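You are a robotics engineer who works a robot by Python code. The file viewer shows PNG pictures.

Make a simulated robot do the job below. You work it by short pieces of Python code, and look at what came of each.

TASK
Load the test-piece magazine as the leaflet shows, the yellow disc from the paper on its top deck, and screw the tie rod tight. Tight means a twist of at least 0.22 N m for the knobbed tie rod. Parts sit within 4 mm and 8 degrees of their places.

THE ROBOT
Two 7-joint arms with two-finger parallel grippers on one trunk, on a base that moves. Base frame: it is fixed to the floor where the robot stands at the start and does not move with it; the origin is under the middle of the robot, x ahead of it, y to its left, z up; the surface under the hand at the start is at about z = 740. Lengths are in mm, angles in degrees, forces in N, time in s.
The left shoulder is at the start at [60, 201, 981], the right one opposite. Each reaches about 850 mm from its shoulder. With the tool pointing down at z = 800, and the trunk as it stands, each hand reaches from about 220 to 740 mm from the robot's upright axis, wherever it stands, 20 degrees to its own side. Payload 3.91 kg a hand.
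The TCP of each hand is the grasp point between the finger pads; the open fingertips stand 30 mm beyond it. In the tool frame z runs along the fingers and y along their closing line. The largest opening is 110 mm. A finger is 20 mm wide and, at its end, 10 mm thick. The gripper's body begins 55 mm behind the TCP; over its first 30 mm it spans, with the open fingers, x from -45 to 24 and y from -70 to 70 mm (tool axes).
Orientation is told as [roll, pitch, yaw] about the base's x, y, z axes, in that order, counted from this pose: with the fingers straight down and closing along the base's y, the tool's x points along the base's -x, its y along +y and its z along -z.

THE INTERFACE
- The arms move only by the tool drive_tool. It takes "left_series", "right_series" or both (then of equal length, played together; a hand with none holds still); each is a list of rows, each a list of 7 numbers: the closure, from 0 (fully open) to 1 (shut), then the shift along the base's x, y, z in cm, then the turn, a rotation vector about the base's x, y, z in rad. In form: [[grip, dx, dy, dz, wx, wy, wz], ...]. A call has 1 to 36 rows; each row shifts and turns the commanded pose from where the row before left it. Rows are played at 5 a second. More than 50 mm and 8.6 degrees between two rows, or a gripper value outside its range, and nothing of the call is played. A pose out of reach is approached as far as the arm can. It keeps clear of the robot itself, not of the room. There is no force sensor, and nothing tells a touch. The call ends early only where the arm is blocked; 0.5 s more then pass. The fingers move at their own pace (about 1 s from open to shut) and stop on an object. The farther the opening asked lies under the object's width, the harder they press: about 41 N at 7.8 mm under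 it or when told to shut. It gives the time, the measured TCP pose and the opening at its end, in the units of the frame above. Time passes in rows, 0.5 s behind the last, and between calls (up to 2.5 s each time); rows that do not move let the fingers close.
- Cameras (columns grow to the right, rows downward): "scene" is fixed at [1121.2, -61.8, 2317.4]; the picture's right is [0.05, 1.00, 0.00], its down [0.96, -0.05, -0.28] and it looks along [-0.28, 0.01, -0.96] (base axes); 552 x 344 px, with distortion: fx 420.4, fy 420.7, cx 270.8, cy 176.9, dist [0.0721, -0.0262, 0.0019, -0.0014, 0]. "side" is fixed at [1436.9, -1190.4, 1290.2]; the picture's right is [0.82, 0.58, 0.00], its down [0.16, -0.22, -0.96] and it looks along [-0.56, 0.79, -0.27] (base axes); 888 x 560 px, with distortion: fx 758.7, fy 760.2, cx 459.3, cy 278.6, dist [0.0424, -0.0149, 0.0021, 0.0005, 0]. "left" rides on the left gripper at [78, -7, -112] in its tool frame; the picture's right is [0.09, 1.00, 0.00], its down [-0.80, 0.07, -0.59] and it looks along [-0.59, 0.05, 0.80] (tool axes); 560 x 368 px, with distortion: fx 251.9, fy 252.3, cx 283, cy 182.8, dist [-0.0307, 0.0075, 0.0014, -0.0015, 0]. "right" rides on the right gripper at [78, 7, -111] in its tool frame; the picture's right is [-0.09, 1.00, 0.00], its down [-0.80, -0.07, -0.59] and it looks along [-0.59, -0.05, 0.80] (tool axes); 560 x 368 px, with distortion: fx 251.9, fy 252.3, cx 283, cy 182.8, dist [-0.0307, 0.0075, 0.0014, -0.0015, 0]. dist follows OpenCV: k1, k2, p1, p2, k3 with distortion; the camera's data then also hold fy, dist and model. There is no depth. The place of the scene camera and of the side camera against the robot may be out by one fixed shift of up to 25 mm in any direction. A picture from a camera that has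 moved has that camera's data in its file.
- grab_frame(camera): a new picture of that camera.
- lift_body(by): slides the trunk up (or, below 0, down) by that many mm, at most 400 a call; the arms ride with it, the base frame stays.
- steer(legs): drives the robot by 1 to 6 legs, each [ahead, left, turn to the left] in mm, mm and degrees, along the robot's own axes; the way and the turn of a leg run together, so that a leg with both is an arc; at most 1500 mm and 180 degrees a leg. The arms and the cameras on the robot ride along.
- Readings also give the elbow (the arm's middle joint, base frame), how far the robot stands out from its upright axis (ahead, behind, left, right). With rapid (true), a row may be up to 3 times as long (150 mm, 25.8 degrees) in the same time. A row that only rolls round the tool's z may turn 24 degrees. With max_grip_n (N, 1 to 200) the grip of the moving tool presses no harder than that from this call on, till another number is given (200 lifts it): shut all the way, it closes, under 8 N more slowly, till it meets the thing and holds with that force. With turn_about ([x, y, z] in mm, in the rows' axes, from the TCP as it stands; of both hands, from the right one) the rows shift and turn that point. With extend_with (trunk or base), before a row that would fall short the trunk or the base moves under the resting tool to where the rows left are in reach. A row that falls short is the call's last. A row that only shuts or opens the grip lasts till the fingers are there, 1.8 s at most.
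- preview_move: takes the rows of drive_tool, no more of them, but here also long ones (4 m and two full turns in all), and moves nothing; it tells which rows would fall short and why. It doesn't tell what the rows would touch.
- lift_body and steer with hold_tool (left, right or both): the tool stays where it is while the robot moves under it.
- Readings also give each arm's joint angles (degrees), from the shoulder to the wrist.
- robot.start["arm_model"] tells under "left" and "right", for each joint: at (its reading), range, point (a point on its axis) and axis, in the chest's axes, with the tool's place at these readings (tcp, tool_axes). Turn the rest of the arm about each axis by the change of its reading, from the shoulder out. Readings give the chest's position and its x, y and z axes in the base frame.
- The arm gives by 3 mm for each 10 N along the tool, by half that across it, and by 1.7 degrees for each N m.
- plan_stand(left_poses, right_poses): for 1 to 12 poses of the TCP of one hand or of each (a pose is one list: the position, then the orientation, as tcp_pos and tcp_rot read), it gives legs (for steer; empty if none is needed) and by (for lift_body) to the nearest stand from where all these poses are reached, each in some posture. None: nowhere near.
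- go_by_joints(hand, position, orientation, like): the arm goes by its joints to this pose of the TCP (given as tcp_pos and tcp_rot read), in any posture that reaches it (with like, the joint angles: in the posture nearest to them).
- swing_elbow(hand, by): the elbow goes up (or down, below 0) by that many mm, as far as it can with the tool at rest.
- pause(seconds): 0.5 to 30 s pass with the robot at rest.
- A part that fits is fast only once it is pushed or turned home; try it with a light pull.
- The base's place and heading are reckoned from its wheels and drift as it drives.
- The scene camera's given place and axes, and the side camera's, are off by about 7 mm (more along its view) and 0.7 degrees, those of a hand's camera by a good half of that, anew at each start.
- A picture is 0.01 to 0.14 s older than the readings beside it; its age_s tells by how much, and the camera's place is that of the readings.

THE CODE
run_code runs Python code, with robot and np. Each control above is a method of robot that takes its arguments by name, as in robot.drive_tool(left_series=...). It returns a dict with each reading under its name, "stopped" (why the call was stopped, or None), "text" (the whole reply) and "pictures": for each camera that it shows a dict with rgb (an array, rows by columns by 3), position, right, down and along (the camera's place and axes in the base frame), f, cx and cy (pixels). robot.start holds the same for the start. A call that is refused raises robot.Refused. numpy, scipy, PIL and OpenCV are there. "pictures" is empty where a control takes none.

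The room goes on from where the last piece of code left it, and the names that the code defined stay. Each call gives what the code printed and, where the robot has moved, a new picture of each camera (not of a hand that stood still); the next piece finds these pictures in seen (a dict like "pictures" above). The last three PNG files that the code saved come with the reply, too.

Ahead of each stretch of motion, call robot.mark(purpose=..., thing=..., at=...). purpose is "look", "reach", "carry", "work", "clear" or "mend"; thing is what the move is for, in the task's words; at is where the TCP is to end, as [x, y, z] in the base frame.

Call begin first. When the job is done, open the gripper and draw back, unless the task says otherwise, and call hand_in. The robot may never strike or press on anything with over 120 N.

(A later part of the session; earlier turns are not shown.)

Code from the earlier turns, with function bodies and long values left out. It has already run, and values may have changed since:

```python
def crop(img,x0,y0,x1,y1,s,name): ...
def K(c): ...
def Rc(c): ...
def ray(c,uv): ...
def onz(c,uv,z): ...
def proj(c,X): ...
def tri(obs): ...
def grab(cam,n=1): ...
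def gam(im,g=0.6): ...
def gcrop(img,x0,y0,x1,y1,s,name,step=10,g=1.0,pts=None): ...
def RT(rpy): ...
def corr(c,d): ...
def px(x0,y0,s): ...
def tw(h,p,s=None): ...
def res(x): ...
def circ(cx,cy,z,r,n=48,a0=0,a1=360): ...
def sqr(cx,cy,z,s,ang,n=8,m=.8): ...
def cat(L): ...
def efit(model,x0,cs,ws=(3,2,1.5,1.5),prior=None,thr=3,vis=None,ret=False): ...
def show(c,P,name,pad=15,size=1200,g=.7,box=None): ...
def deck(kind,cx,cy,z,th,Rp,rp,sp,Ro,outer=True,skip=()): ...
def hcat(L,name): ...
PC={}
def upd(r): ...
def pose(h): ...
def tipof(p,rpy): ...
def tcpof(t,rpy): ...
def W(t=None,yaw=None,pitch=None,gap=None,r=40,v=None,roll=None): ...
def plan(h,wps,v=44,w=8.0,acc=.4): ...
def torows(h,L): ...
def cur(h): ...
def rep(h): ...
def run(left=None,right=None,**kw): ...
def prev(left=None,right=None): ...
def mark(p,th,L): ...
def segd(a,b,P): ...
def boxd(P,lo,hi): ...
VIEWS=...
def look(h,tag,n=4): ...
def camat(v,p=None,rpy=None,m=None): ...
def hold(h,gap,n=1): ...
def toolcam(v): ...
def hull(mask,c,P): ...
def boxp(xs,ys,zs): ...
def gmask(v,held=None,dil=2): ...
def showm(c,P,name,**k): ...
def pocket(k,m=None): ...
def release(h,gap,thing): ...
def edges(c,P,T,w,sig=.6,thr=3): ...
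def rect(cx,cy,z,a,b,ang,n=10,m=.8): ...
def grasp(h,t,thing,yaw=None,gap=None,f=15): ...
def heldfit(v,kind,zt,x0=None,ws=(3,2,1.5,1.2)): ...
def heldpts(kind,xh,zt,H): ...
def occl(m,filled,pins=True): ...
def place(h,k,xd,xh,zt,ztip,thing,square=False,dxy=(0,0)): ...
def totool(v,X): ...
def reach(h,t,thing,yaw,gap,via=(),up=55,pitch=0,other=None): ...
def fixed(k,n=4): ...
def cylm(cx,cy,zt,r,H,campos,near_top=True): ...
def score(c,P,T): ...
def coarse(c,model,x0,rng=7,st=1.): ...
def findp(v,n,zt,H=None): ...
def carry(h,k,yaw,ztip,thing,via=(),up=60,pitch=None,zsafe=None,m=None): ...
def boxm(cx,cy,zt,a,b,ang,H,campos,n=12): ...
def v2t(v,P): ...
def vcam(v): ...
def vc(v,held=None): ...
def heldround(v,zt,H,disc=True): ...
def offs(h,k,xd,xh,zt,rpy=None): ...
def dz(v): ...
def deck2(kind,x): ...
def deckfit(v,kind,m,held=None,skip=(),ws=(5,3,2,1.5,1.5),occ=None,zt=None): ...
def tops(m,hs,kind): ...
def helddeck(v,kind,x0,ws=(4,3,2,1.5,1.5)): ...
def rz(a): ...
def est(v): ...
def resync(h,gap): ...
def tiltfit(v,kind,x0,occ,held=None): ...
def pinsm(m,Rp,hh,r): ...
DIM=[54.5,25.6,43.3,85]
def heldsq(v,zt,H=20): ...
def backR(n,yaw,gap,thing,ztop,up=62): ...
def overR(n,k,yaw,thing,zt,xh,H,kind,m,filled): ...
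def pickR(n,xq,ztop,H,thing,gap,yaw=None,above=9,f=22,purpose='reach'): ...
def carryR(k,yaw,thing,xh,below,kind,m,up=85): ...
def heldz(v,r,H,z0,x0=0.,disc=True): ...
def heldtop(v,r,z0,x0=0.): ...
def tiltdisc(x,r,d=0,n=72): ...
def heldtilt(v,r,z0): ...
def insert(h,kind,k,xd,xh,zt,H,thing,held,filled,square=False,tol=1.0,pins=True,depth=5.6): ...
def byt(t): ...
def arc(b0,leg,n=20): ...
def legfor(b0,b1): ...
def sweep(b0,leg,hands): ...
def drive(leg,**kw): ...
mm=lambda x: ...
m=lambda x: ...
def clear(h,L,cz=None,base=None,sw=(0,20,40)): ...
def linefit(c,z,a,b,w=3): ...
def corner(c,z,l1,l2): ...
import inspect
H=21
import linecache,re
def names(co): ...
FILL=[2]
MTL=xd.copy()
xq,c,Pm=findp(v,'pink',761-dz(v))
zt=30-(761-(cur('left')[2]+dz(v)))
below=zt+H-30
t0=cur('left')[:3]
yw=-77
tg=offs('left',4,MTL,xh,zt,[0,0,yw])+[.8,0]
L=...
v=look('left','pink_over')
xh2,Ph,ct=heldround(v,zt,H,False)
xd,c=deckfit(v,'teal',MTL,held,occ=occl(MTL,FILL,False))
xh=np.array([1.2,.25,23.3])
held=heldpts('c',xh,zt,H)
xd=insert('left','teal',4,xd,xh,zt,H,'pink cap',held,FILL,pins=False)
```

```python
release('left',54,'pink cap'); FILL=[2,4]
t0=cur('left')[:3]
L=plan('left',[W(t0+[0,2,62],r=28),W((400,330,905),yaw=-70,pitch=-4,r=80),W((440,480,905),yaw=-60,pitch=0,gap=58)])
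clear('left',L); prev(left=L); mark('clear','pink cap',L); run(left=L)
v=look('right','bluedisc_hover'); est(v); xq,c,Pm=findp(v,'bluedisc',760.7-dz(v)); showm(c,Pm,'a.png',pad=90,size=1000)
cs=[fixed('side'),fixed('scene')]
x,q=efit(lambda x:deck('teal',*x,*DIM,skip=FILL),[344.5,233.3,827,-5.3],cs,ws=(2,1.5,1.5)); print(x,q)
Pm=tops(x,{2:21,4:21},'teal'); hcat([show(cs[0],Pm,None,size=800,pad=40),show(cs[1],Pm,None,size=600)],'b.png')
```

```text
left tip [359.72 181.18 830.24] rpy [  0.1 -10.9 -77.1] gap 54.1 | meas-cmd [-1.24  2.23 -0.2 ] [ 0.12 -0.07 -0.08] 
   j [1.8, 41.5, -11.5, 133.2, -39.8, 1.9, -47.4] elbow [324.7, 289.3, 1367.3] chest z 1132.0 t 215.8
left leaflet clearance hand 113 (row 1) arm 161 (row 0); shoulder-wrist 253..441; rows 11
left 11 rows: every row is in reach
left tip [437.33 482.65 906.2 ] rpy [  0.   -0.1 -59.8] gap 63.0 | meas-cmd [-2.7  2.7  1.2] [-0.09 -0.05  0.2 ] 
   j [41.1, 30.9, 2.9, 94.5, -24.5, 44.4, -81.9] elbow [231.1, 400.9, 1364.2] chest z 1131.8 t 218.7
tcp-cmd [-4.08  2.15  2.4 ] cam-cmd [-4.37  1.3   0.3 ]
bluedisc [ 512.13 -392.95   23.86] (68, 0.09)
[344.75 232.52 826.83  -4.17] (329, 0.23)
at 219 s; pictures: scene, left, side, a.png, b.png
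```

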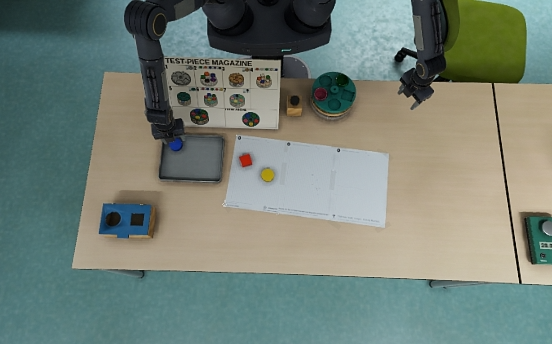

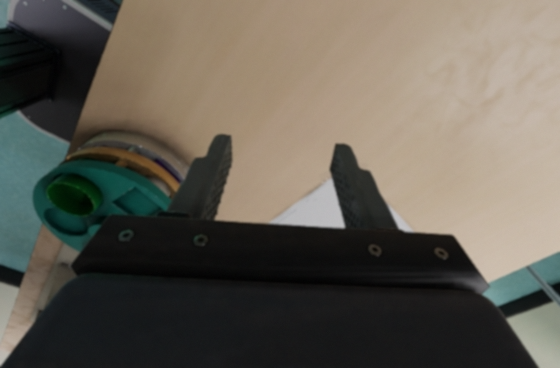

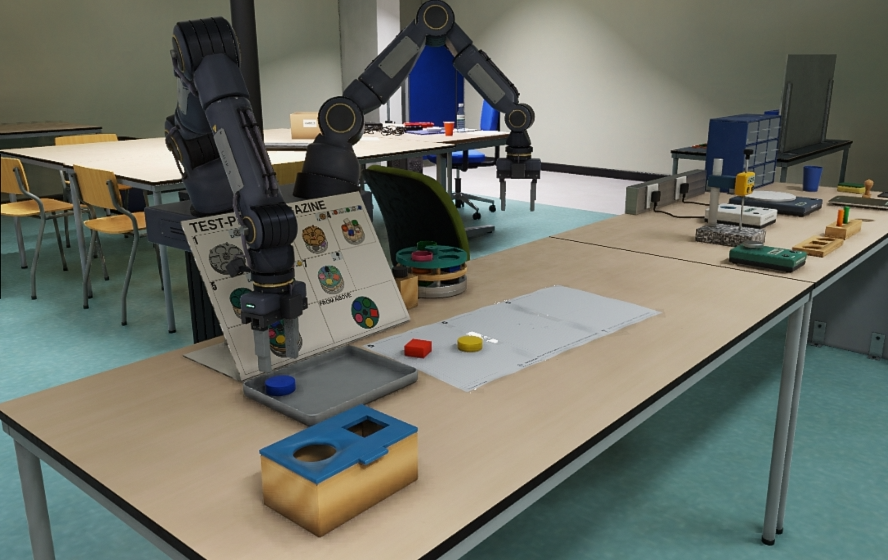

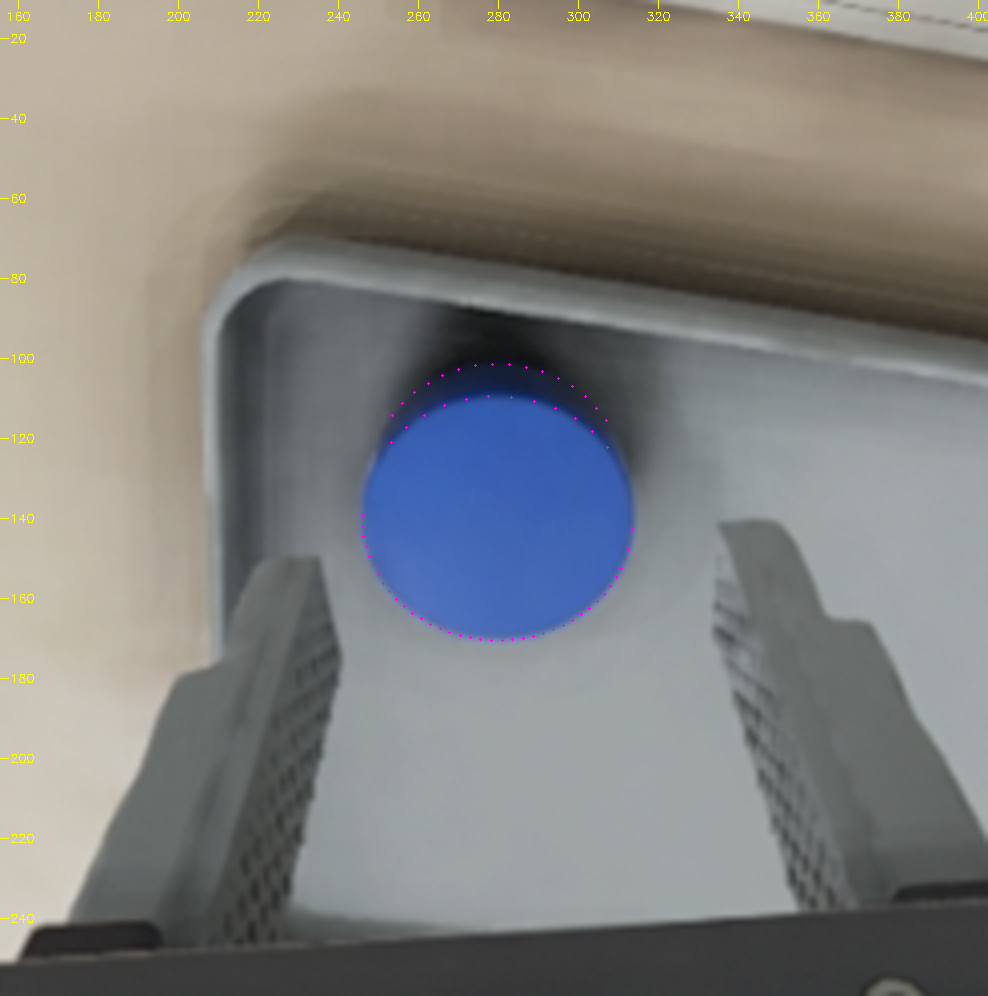

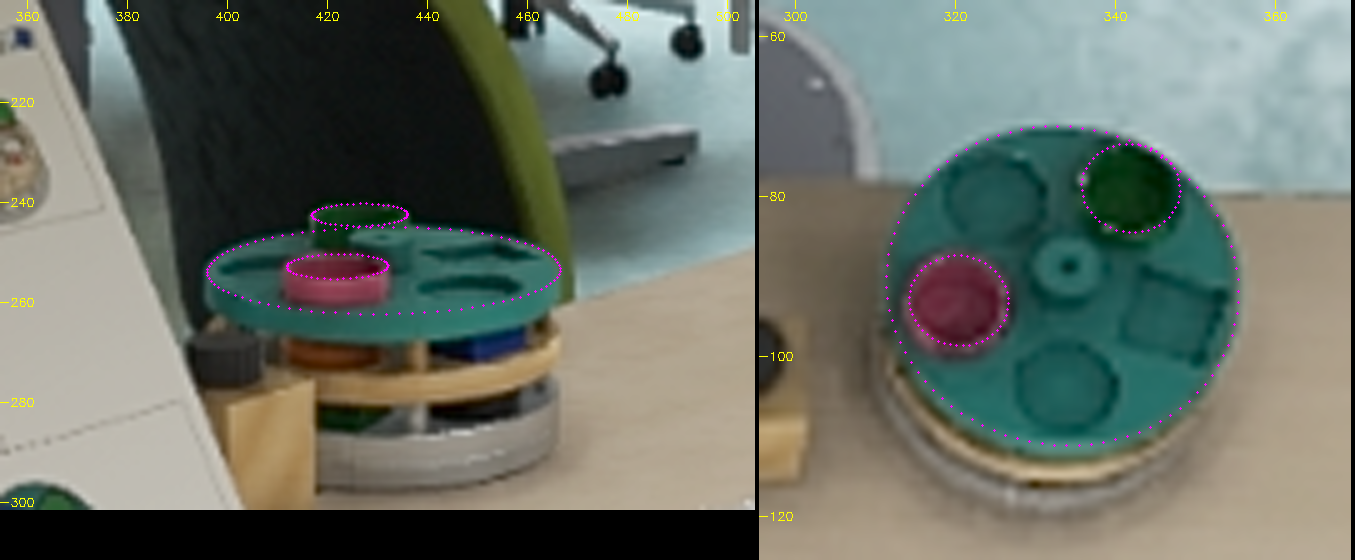

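```python
c=vc(v); print('rim inner',onz(c,(211,140),762)[:2]-xq[:2],'floor edge',onz(c,(222,135),744.5)[:2]-xq[:2])
H=16
zt,xh=pickR('bluedisc',xq,760.7,16,'blue disc',56,yaw=8,above=6.8,f=25)
v=VIEWS[-1]; est(v); xt,Pt,ct=heldtop(v,23.9,zt,xh[0]); show(ct,Pt,'a.png',size=700,pad=30)
MR=np.array([352,237,825.3,-4.7])
import io,contextlib
_mark=mark
def mark(*a): pass
L=carryR(3,211,'blue disc',xh,zt+H-30,'teal',MR); mark=_mark
prev(right=L); print(np.round(np.array(L)[:,[0,1,2,5]]).astype(int).tolist())
```

```text
rim inner [ -1.15 -47.67] floor edge [  3.32 -43.85]
right tip [ 508.69 -389.95  753.6 ] rpy [0.1 0.  8.4] gap 48.6 | meas-cmd [-3.43  2.95  3.55] [0.1  0.01 0.4 ] 
   j [20.4, 58.2, -11.1, 86.8, -18.6, 27.8, -18.7] elbow [362.5, -363.8, 1265.8] chest z 1131.8 t 220.5
zt 22.399999999999977
held [ 0.13 -0.08 23.93] (61, 0.08)
tcp-cmd [-3.43  2.95  3.55] cam-cmd [-3.92  1.1   2.35]
held top [ 0.23 -0.17 22.28] (60, 0.09)
right leaflet clearance hand 45 (row 0) arm 107 (row 0); shoulder-wrist 447..508; rows 33
right 33 rows: every row is in reach
[[512, -393, 756, 8], [512, -393, 774, 8], [512, -393, 799, 8], [514, -384, 826, 11], [519, -364, 839, 18], [524, -341, 843, 26], [528, -319, 846, 34], [533, -296, 849, 42], [538, -273, 853, 50], [543, -251, 856, 57], [547, -228, 859, 65], [550, -204, 862, 73], [552, -181, 865, 81], [552, -156, 868, 89], [552, -131, 871, 97], [550, -106, 874, 104], [546, -79, 877, 112], [541, -52, 879, 120], [534, -25, 881, 128], [525, 4, 884, 136], [516, 32, 886, 144], [506, 61, 888, 151], [496, 90, 890, 159], [485, 118, 892, 167], [468, 143, 893, 175], [445, 164, 893, 183], [415, 180, 892, 190], [381, 190, 889, 197], [347, 198, 887, 203], [315, 206, 883, 209], [305, 209, 863, 211], [305, 209, 846, 211], [305, 209, 840, 211]]
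at 221 s; pictures: scene, right, left, side, a.png
```

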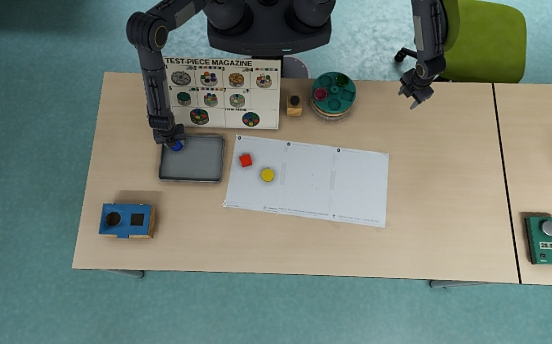

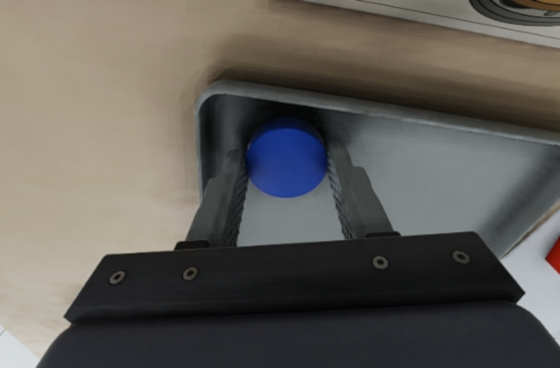

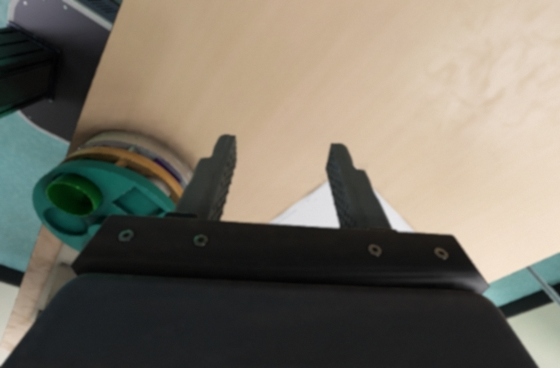

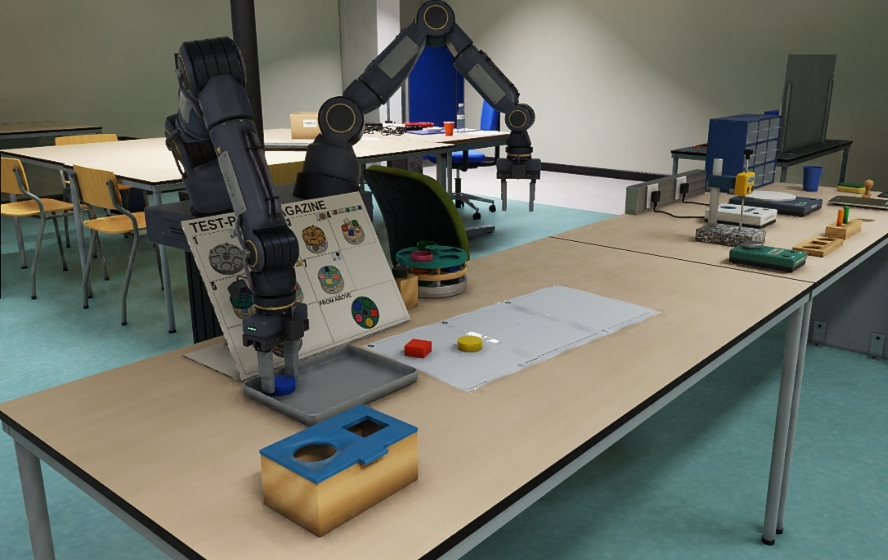

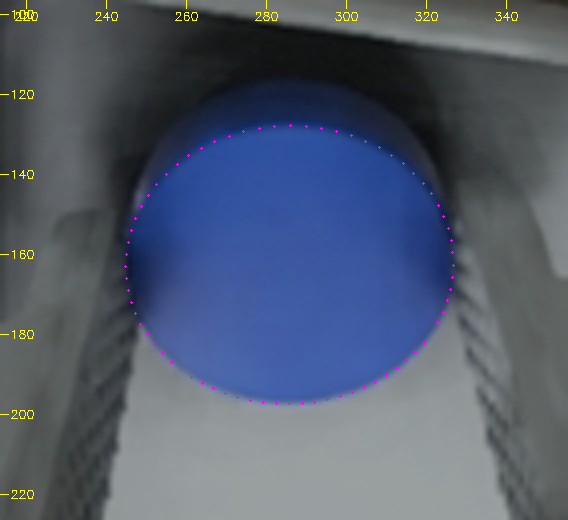

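```python
for vv in VIEWS:
    if any(s in vv['tag'] for s in('black','orange_','greendisc','gd')) and vv['gap']<50:
        print(vv['tag'],vv['h'],vv['gap'],end=' '); 
        try: heldtop(vv,23.9,22.5)
        except Exception as e: print(e)
print([vv['tag'] for vv in VIEWS])
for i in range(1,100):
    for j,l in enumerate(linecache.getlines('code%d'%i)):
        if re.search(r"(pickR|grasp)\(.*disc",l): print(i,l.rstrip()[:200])
```

```text
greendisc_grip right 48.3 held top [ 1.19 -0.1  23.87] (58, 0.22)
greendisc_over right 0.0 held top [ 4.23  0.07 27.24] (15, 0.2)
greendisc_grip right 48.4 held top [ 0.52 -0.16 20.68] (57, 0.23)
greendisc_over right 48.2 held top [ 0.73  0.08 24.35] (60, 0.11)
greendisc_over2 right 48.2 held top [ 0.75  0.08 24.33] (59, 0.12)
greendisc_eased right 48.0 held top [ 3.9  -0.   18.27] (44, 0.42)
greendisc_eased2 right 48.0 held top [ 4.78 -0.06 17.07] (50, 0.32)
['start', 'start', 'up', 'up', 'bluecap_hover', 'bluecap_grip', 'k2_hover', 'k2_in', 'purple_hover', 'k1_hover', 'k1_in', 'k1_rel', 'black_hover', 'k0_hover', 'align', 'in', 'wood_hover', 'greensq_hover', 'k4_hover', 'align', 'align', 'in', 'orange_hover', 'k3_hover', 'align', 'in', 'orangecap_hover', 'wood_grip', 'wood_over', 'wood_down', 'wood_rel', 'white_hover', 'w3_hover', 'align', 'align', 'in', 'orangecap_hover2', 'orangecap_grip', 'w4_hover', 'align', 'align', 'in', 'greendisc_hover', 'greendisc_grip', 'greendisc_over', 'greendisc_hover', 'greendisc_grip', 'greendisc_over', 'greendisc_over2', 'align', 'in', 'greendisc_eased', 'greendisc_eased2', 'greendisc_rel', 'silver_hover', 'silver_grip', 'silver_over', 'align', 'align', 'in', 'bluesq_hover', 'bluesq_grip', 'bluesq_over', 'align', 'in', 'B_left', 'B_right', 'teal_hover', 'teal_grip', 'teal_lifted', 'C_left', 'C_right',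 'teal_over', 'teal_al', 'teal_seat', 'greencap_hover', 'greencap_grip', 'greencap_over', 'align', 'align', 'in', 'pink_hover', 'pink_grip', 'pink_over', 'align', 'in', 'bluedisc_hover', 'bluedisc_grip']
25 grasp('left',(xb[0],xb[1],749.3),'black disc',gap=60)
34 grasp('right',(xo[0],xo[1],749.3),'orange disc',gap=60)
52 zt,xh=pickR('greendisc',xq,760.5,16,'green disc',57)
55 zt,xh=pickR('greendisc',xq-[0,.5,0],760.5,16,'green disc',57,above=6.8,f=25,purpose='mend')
at 221 s; pictures: none, as the robot has not moved
```

```python
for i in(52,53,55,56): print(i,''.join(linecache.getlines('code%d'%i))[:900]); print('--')
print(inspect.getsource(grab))
r=robot.grab_frame(camera='right'); print({k:r[k] for k in r if 'gap' in k or k=='time' or 'tcp_pos' in k})
print([(vv['tag'],vv['gap']) for vv in VIEWS if vv['h']=='right' and vv['gap']<52])
```

```text
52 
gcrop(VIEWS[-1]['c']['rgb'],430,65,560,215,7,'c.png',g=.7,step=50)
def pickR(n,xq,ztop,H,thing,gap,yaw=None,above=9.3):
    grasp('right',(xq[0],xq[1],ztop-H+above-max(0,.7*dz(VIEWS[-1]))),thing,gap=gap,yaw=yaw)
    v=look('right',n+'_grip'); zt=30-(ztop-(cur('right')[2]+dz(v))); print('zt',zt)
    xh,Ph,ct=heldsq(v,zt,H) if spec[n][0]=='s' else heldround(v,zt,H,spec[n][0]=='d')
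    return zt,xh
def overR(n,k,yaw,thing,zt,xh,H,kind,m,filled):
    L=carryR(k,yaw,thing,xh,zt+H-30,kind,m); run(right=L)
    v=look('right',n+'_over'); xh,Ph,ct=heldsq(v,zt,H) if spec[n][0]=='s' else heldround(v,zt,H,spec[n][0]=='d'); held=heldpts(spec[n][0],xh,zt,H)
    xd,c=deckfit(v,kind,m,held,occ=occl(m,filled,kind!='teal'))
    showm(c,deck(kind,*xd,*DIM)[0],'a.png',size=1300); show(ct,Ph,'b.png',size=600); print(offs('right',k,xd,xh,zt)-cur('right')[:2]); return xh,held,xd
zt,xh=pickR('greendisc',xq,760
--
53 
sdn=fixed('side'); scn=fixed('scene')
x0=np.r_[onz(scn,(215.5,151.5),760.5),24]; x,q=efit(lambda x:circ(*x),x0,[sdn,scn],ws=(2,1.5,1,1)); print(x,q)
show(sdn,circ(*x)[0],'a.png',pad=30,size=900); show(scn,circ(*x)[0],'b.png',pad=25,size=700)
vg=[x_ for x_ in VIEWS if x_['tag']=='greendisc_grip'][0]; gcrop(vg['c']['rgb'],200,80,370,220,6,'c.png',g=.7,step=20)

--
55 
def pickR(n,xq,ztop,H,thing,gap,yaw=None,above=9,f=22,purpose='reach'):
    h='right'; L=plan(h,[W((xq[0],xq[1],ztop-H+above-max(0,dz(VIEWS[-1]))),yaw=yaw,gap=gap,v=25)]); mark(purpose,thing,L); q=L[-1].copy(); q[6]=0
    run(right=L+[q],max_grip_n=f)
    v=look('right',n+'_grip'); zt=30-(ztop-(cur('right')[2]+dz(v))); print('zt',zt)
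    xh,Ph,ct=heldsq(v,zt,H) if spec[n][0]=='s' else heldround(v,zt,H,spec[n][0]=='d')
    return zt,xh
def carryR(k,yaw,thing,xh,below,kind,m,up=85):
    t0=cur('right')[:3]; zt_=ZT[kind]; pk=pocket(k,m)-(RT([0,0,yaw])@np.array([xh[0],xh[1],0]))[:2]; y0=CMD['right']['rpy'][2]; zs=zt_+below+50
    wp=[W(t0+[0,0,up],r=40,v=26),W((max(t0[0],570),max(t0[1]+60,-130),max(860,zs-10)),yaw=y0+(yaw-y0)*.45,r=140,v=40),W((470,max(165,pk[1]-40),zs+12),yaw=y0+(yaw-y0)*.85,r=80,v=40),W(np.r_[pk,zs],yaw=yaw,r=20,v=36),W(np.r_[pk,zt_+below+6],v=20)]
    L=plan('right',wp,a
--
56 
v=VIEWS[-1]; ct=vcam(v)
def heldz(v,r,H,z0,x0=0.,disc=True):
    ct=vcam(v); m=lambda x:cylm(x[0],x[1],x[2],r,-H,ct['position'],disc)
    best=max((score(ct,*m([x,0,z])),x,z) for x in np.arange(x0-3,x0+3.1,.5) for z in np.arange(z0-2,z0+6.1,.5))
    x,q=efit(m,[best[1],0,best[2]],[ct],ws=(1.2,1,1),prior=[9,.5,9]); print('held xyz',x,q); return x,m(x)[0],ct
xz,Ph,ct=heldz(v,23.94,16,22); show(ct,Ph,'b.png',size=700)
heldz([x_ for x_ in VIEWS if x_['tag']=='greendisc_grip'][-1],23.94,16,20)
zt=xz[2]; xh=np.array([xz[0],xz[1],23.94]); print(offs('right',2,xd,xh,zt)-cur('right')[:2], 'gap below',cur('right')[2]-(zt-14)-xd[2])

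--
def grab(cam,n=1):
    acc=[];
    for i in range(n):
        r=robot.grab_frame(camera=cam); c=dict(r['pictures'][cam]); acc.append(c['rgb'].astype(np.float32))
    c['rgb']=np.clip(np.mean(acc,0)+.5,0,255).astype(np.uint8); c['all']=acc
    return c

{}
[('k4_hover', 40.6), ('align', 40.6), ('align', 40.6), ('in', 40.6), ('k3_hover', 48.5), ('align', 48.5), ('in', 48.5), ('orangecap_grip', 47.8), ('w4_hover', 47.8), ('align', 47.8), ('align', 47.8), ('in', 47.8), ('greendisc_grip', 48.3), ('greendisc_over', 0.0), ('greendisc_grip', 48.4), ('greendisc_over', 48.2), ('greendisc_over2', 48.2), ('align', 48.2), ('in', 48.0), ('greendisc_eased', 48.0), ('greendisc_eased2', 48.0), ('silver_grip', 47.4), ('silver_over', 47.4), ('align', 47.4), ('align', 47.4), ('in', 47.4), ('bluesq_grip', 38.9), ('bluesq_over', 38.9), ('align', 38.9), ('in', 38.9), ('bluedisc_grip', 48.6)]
at 221 s; pictures: none, as the robot has not moved
```

```python
t0=cur('right')[:3]; tstart=t0.copy()
L=plan('right',[W(t0+[1,0,30],v=14)],acc=.28); mark('carry','blue disc',L); run(right=L,max_grip_n=36)
v=look('right','bluedisc_lift'); xt,Pt,ct=heldtop(v,23.9,22.3,0); show(ct,Pt,'a.png',size=700,pad=30); heldtilt(v,23.9,xt[2])
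```

```text
right tip [ 509.2 -390.7  783.1] rpy [0.  0.  8.4] gap 47.9 | meas-cmd [-3.93  2.25  3.05] [0.  0.  0.4] 
   j [19.3, 53.7, -11.0, 88.8, -18.4, 30.5, -18.9] elbow [349.3, -361.1, 1284.6] chest z 1131.8 t 222.2
held top [-0.92 -0.13 23.64] (55, 0.09)
x y z tilt [-0.33 -0.13 22.66  0.91] (57, 0.09)
at 222 s; pictures: scene, right, side, a.png
```

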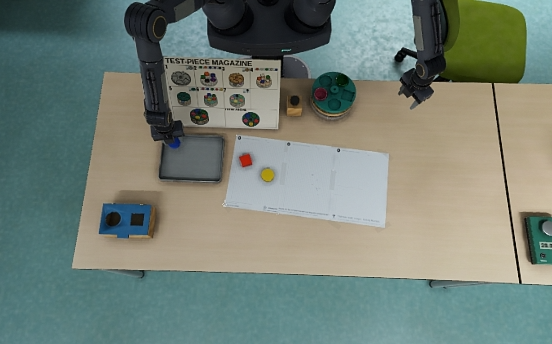

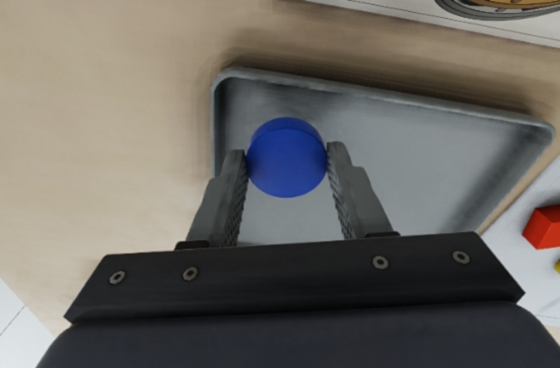

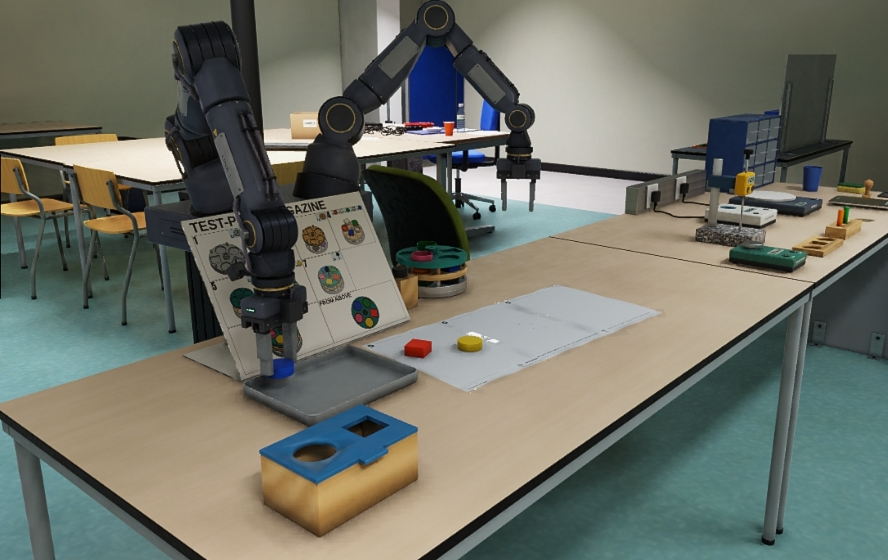

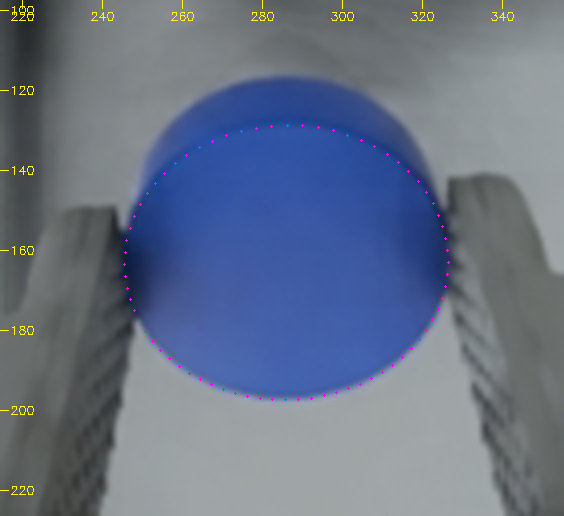

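```python
zt=22.4; xh=np.array([.05,-.13,23.9]); below=zt+H-30
L=carryR(3,211,'blue disc',xh,below,'teal',MR+[1,-1,0,0],up=55); run(right=L)
v=look('right','bluedisc_over'); est(v); xt,Pt,ct=heldtop(v,23.9,22.3,0); xh2,Ph,ct=heldround(v,zt,H,True); held=heldpts('d',xh,zt,H)
xd,c=deckfit(v,'teal',MR,held,occ=occl(MR,FILL,False))
showm(c,deck2('teal',xd)[0],'a.png',size=1300); show(ct,Ph,'b.png',size=600); print(offs('right',3,xd,xh,zt)-cur('right')[:2])
```

```text
right leaflet clearance hand 61 (row 0) arm 112 (row 31); shoulder-wrist 448..507; rows 32
right tip [302.69 209.21 841.5 ] rpy [   0.3   -0.2 -148.7] gap 47.9 | meas-cmd [-3.76  1.85  1.8 ] [-0.36  0.02  0.3 ] 
   j [-39.3, 78.6, 31.0, 88.6, -58.7, 53.0, -109.1] elbow [352.8, -35.1, 1267.7] chest z 1132.5 t 229.6
tcp-cmd [-3.76  1.85  1.8 ] cam-cmd [-3.99  0.48  1.7 ]
held top [ 1.49  0.06 20.6 ] (55, 0.18)
held [ 0.13 -0.05 24.06] (58, 0.2)
deck [348.52 235.98 824.89  -4.35] (75, 0.3) z expected 823.4
[-4.31 -0.31]
at 230 s; pictures: scene, right, side, a.png, b.png
```

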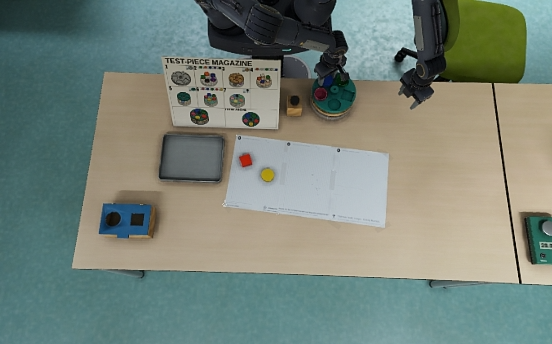

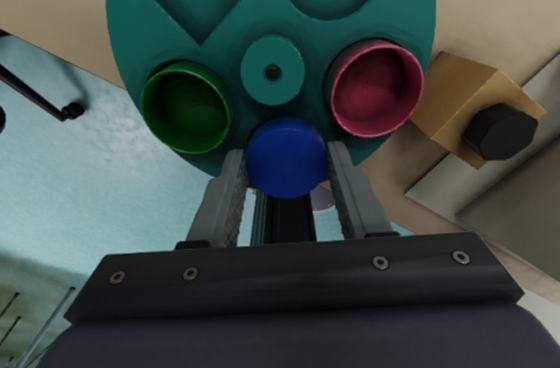

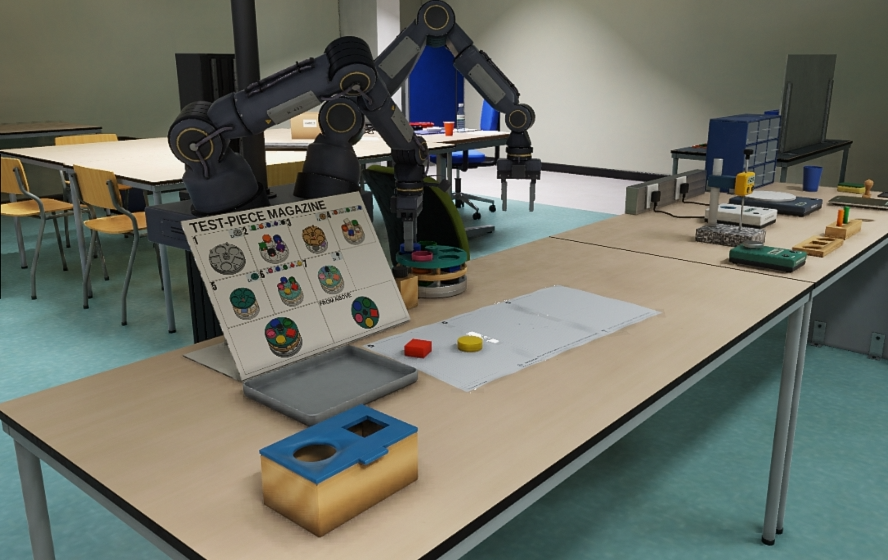

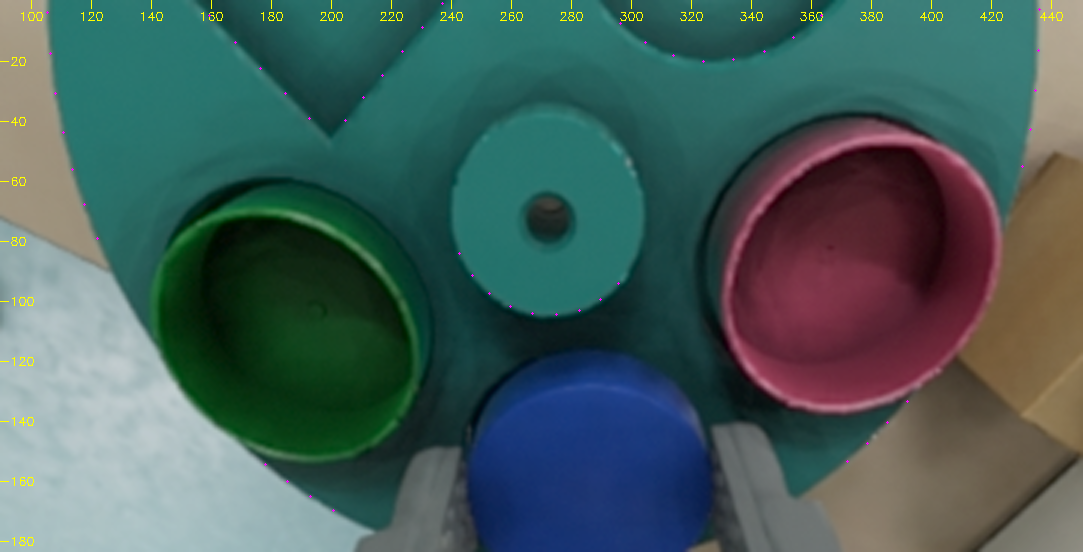

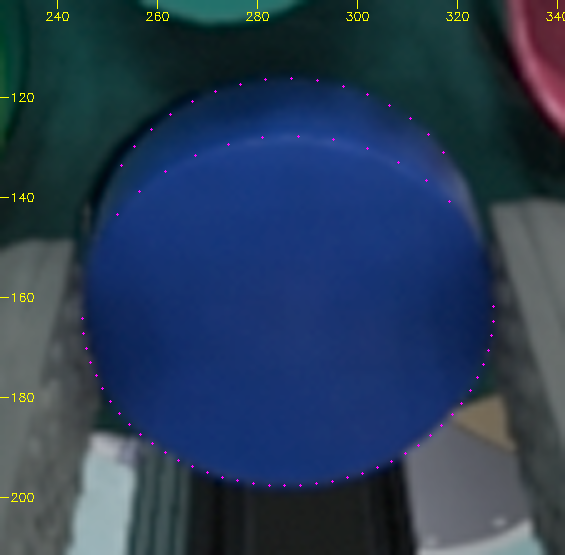

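```python
xh=np.array([.1,-.08,23.95])
xd=insert('right','teal',3,xd,xh,zt,H,'blue disc',held,FILL,pins=False)
heldtilt(VIEWS[-1],23.9,zt)
```

```text
error [-4.38 -0.29] yaw 0.0 gap below 6.409141627073836
right tip [297.49 208.71 837.1 ] rpy [   0.3   -0.2 -148.7] gap 47.9 | meas-cmd [-5.02  1.61  2.21] [-0.36  0.02  0.3 ] 
   j [-39.8, 79.0, 30.7, 89.0, -59.0, 52.3, -108.2] elbow [351.3, -27.8, 1263.5] chest z 1132.5 t 230.5
deck [349.47 235.74 823.84  -4.32] (77, 0.31) z expected 823.4
error [ 0.53 -0.28] yaw 0.0 gap below 2.648463354249202
right tip [299.14 209.44 828.5 ] rpy [   0.3   -0.1 -148.8] gap 47.9 | meas-cmd [-3.84  2.54  1.66] [-0.31 -0.07  0.2 ] 
   j [-39.9, 79.9, 30.1, 88.6, -59.5, 51.6, -107.9] elbow [354.0, -25.0, 1259.0] chest z 1132.5 t 231.2
deck [349.31 235.35 823.87  -4.34] (70, 0.24) z expected 822.7
final error [-0.06 -0.43] bottom below rim 5.428778972654527
x y z tilt [ 1.02  0.07 21.21 -0.49] (58, 0.12)
at 231 s; pictures: scene, right, side, a.png
```

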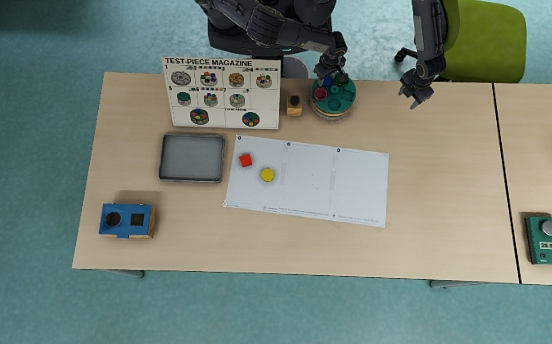

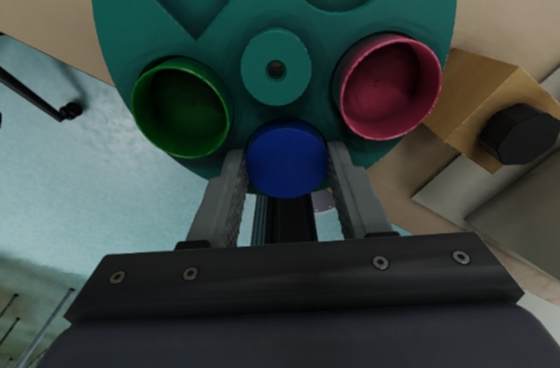

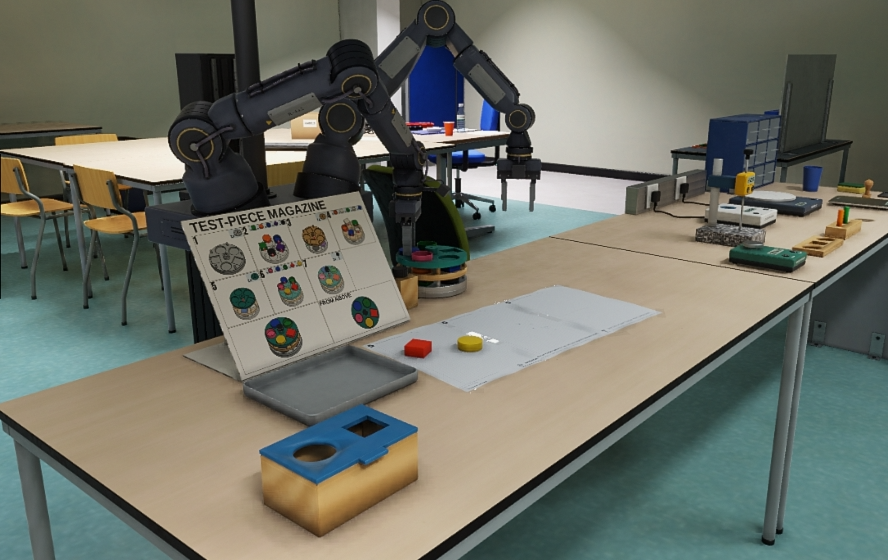

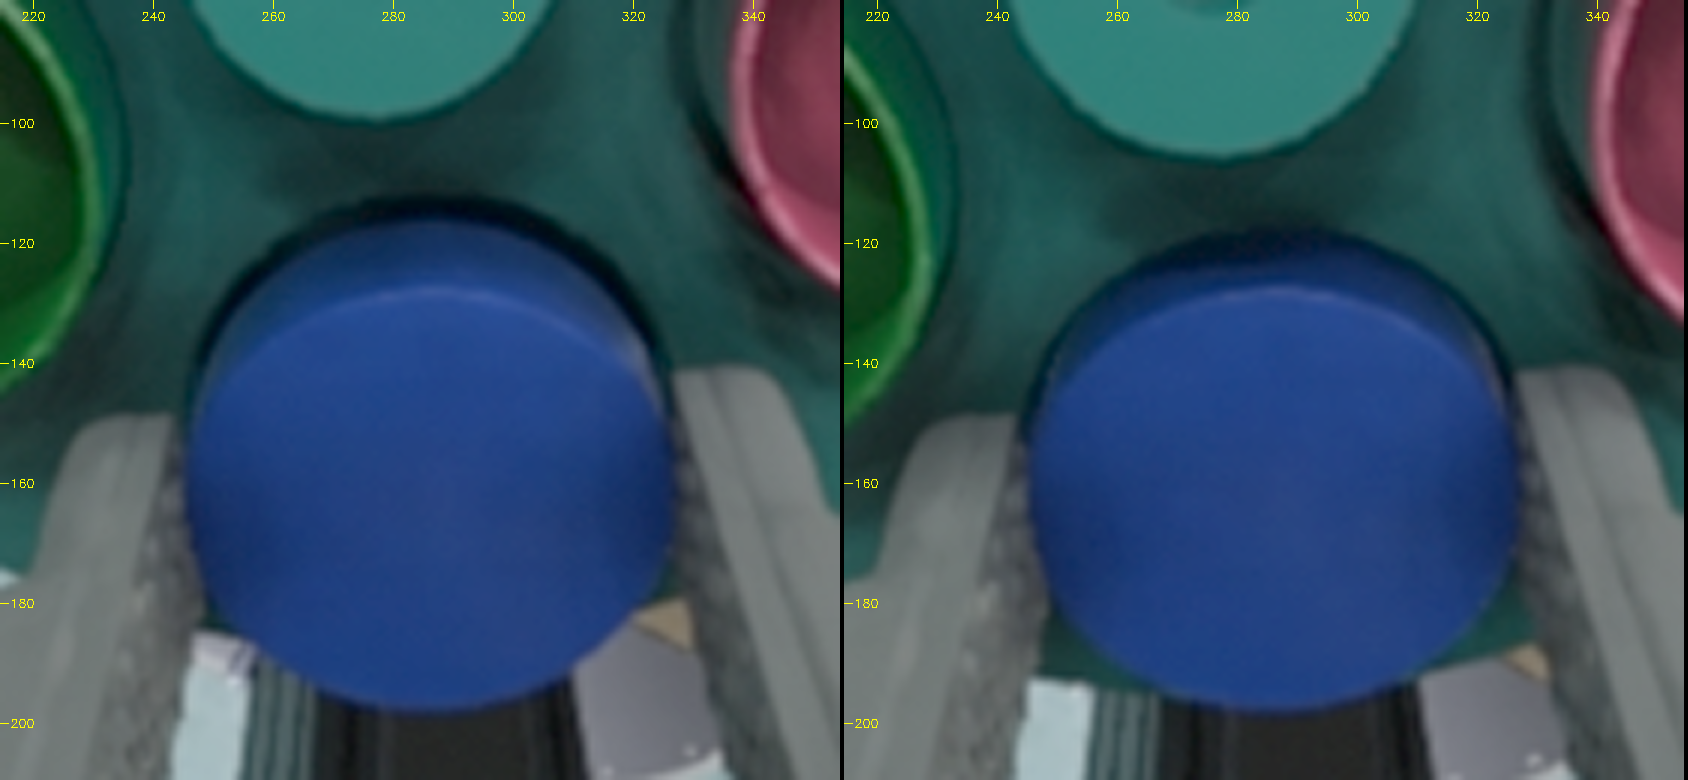

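```python
release('right',55,'blue disc'); FILL=[2,3,4]; MR=xd.copy(); MR[2]=825.3
PC['red'][:2]=[590,-123]
t0=cur('right')[:3]; P=PC['red']
L=plan('right',[W(t0+[0,0,58],r=28),W((470,170,892),yaw=180,r=80),W((565,-45,862),yaw=124,gap=56,r=110),W((P[0],P[1],760.5+58),yaw=105,r=25),W((P[0],P[1],760.5+26),v=25)])
clear('right',L,sw=(0,25,50)); prev(right=L); mark('reach','red square',L); run(right=L)
v=look('right','red_hover'); est(v); xq,c,Pm=findp(v,'red',760.5-dz(v)); showm(c,Pm,'a.png',pad=70,size=900)
cs=[fixed('side'),fixed('scene')]
Pm=tops(np.array([344.7,232.6,826.9,-4.4]),{2:21,3:16,4:21},'teal'); hcat([show(cs[0],Pm,None,size=800,pad=40),show(cs[1],Pm,None,size=600)],'b.png')
```

```text
right tip [298.89 209.41 828.9 ] rpy [   0.3   -0.2 -148.8] gap 55.0 | meas-cmd [-4.04  2.54  2.06] [-0.36  0.02  0.2 ] 
   j [-39.9, 79.9, 30.2, 88.6, -59.4, 51.7, -108.0] elbow [354.0, -25.0, 1259.0] chest z 1132.5 t 232.0
right leaflet clearance hand 79 (row 3) arm 106 (row 17); shoulder-wrist 462..511; rows 18
right 18 rows: every row is in reach
right tip [ 586.36 -121.18  788.8 ] rpy [  0.2  -0.3 105. ] gap 55.0 | meas-cmd [-3.5  1.7  2.3] [0.24 0.27 0.  ] 
   j [-0.4, 68.4, 8.3, 77.2, -41.5, 44.2, -69.4] elbow [409.2, -249.8, 1246.7] chest z 1131.9 t 236.3
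tcp-cmd [-3.5  1.7  2.3] cam-cmd [-2.28  1.35  2.5 ]
red [ 591.87 -122.65   38.94   40.4    15.4 ] (45, 0.06)
at 236 s; pictures: scene, right, side, a.png, b.png
```

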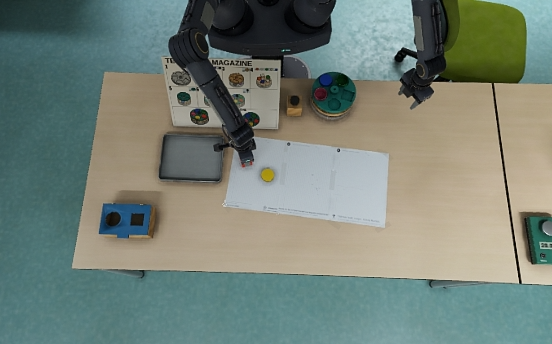

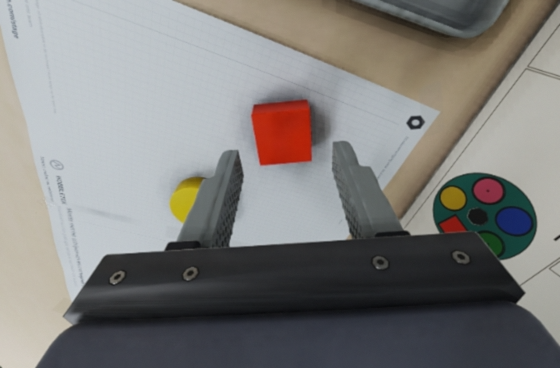

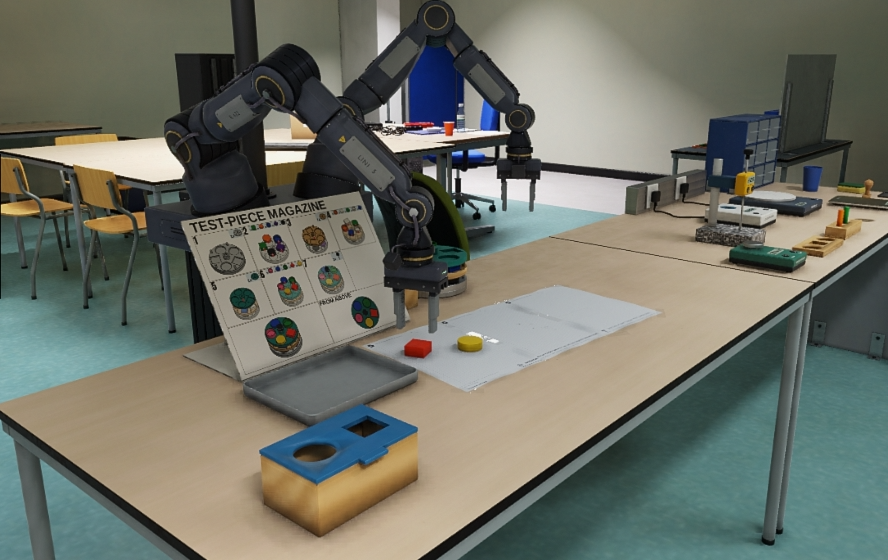

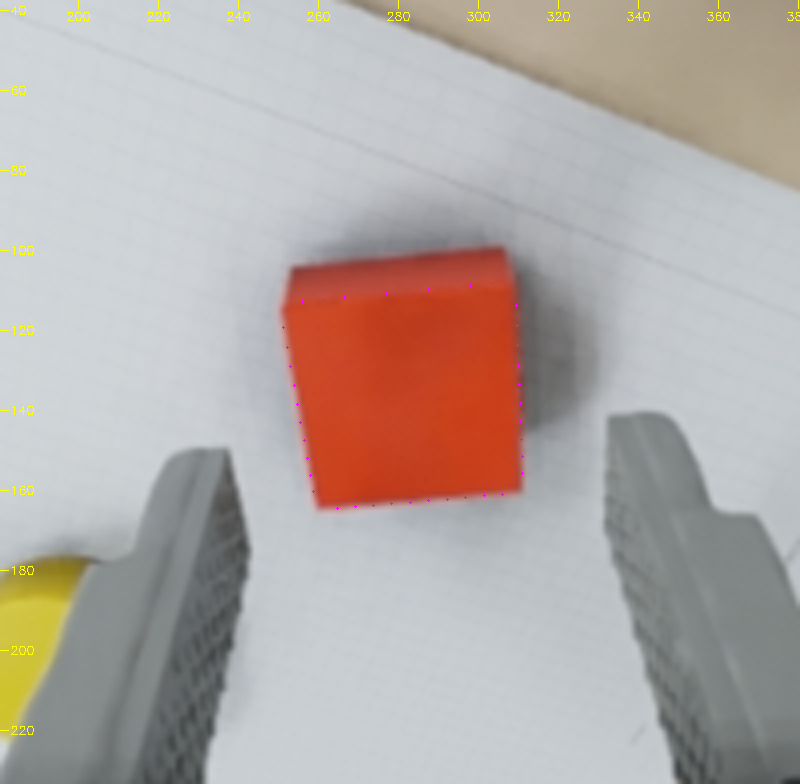

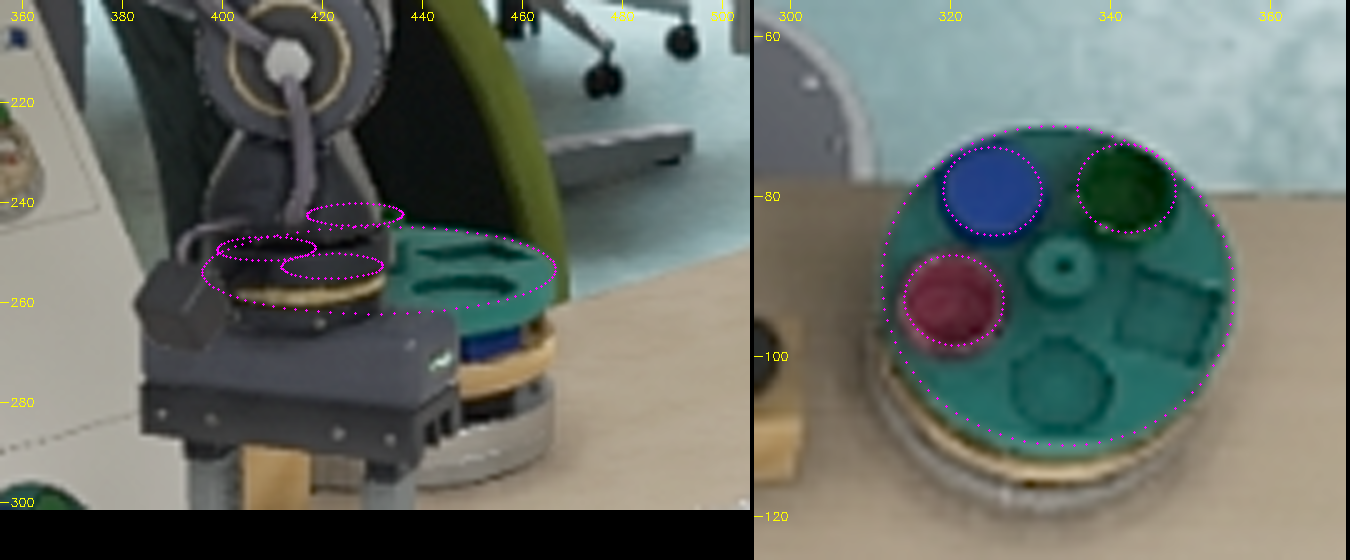

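```python
H=20
zt,xh=pickR('red',xq,760.5,20,'red square',53,yaw=105.3,above=9,f=22)
v=VIEWS[-1]; est(v); xh,Ph,ct=heldsq(v,zt,H); show(ct,Ph,'a.png',size=700,pad=30)
def mark(*a): pass
L=carryR(1,67.6,'red square',xh,zt+H-30,'teal',MR,up=70); mark=_mark
prev(right=L); print(np.round(np.array(L)[:,[0,1,2,5]]).astype(int).tolist())
```

```text
right tip [ 586.74 -120.56  749.2 ] rpy [  0.1  -0.1 105.5] gap 39.2 | meas-cmd [-5.07  2.05  2.2 ] [0.07 0.12 0.2 ] 
   j [0.2, 73.7, 6.9, 74.2, -42.7, 41.4, -69.5] elbow [417.4, -243.3, 1220.6] chest z 1132.0 t 238.4
zt 19.40000000000009
held [-1.32  0.04 39.66 38.84  0.04] (45, 0.1)
tcp-cmd [-5.07  2.05  2.2 ] cam-cmd [-3.95  2.53  3.4 ]
held [-1.32  0.04 39.66 38.84  0.04] (45, 0.1)
right leaflet clearance hand 89 (row 0) arm 94 (row 0); shoulder-wrist 508..572; rows 20
right 20 rows: every row is in reach
[[592, -123, 753, 105], [592, -123, 770, 105], [592, -121, 796, 105], [592, -110, 825, 102], [591, -85, 852, 95], [583, -51, 866, 90], [571, -15, 875, 87], [558, 21, 880, 84], [544, 57, 883, 82], [530, 93, 886, 81], [516, 129, 888, 79], [502, 165, 891, 77], [486, 200, 893, 75], [465, 230, 894, 73], [439, 255, 893, 72], [407, 269, 889, 70], [377, 281, 883, 68], [370, 285, 863, 68], [370, 285, 846, 68], [370, 285, 841, 68]]
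at 238 s; pictures: scene, right, side, a.png
```

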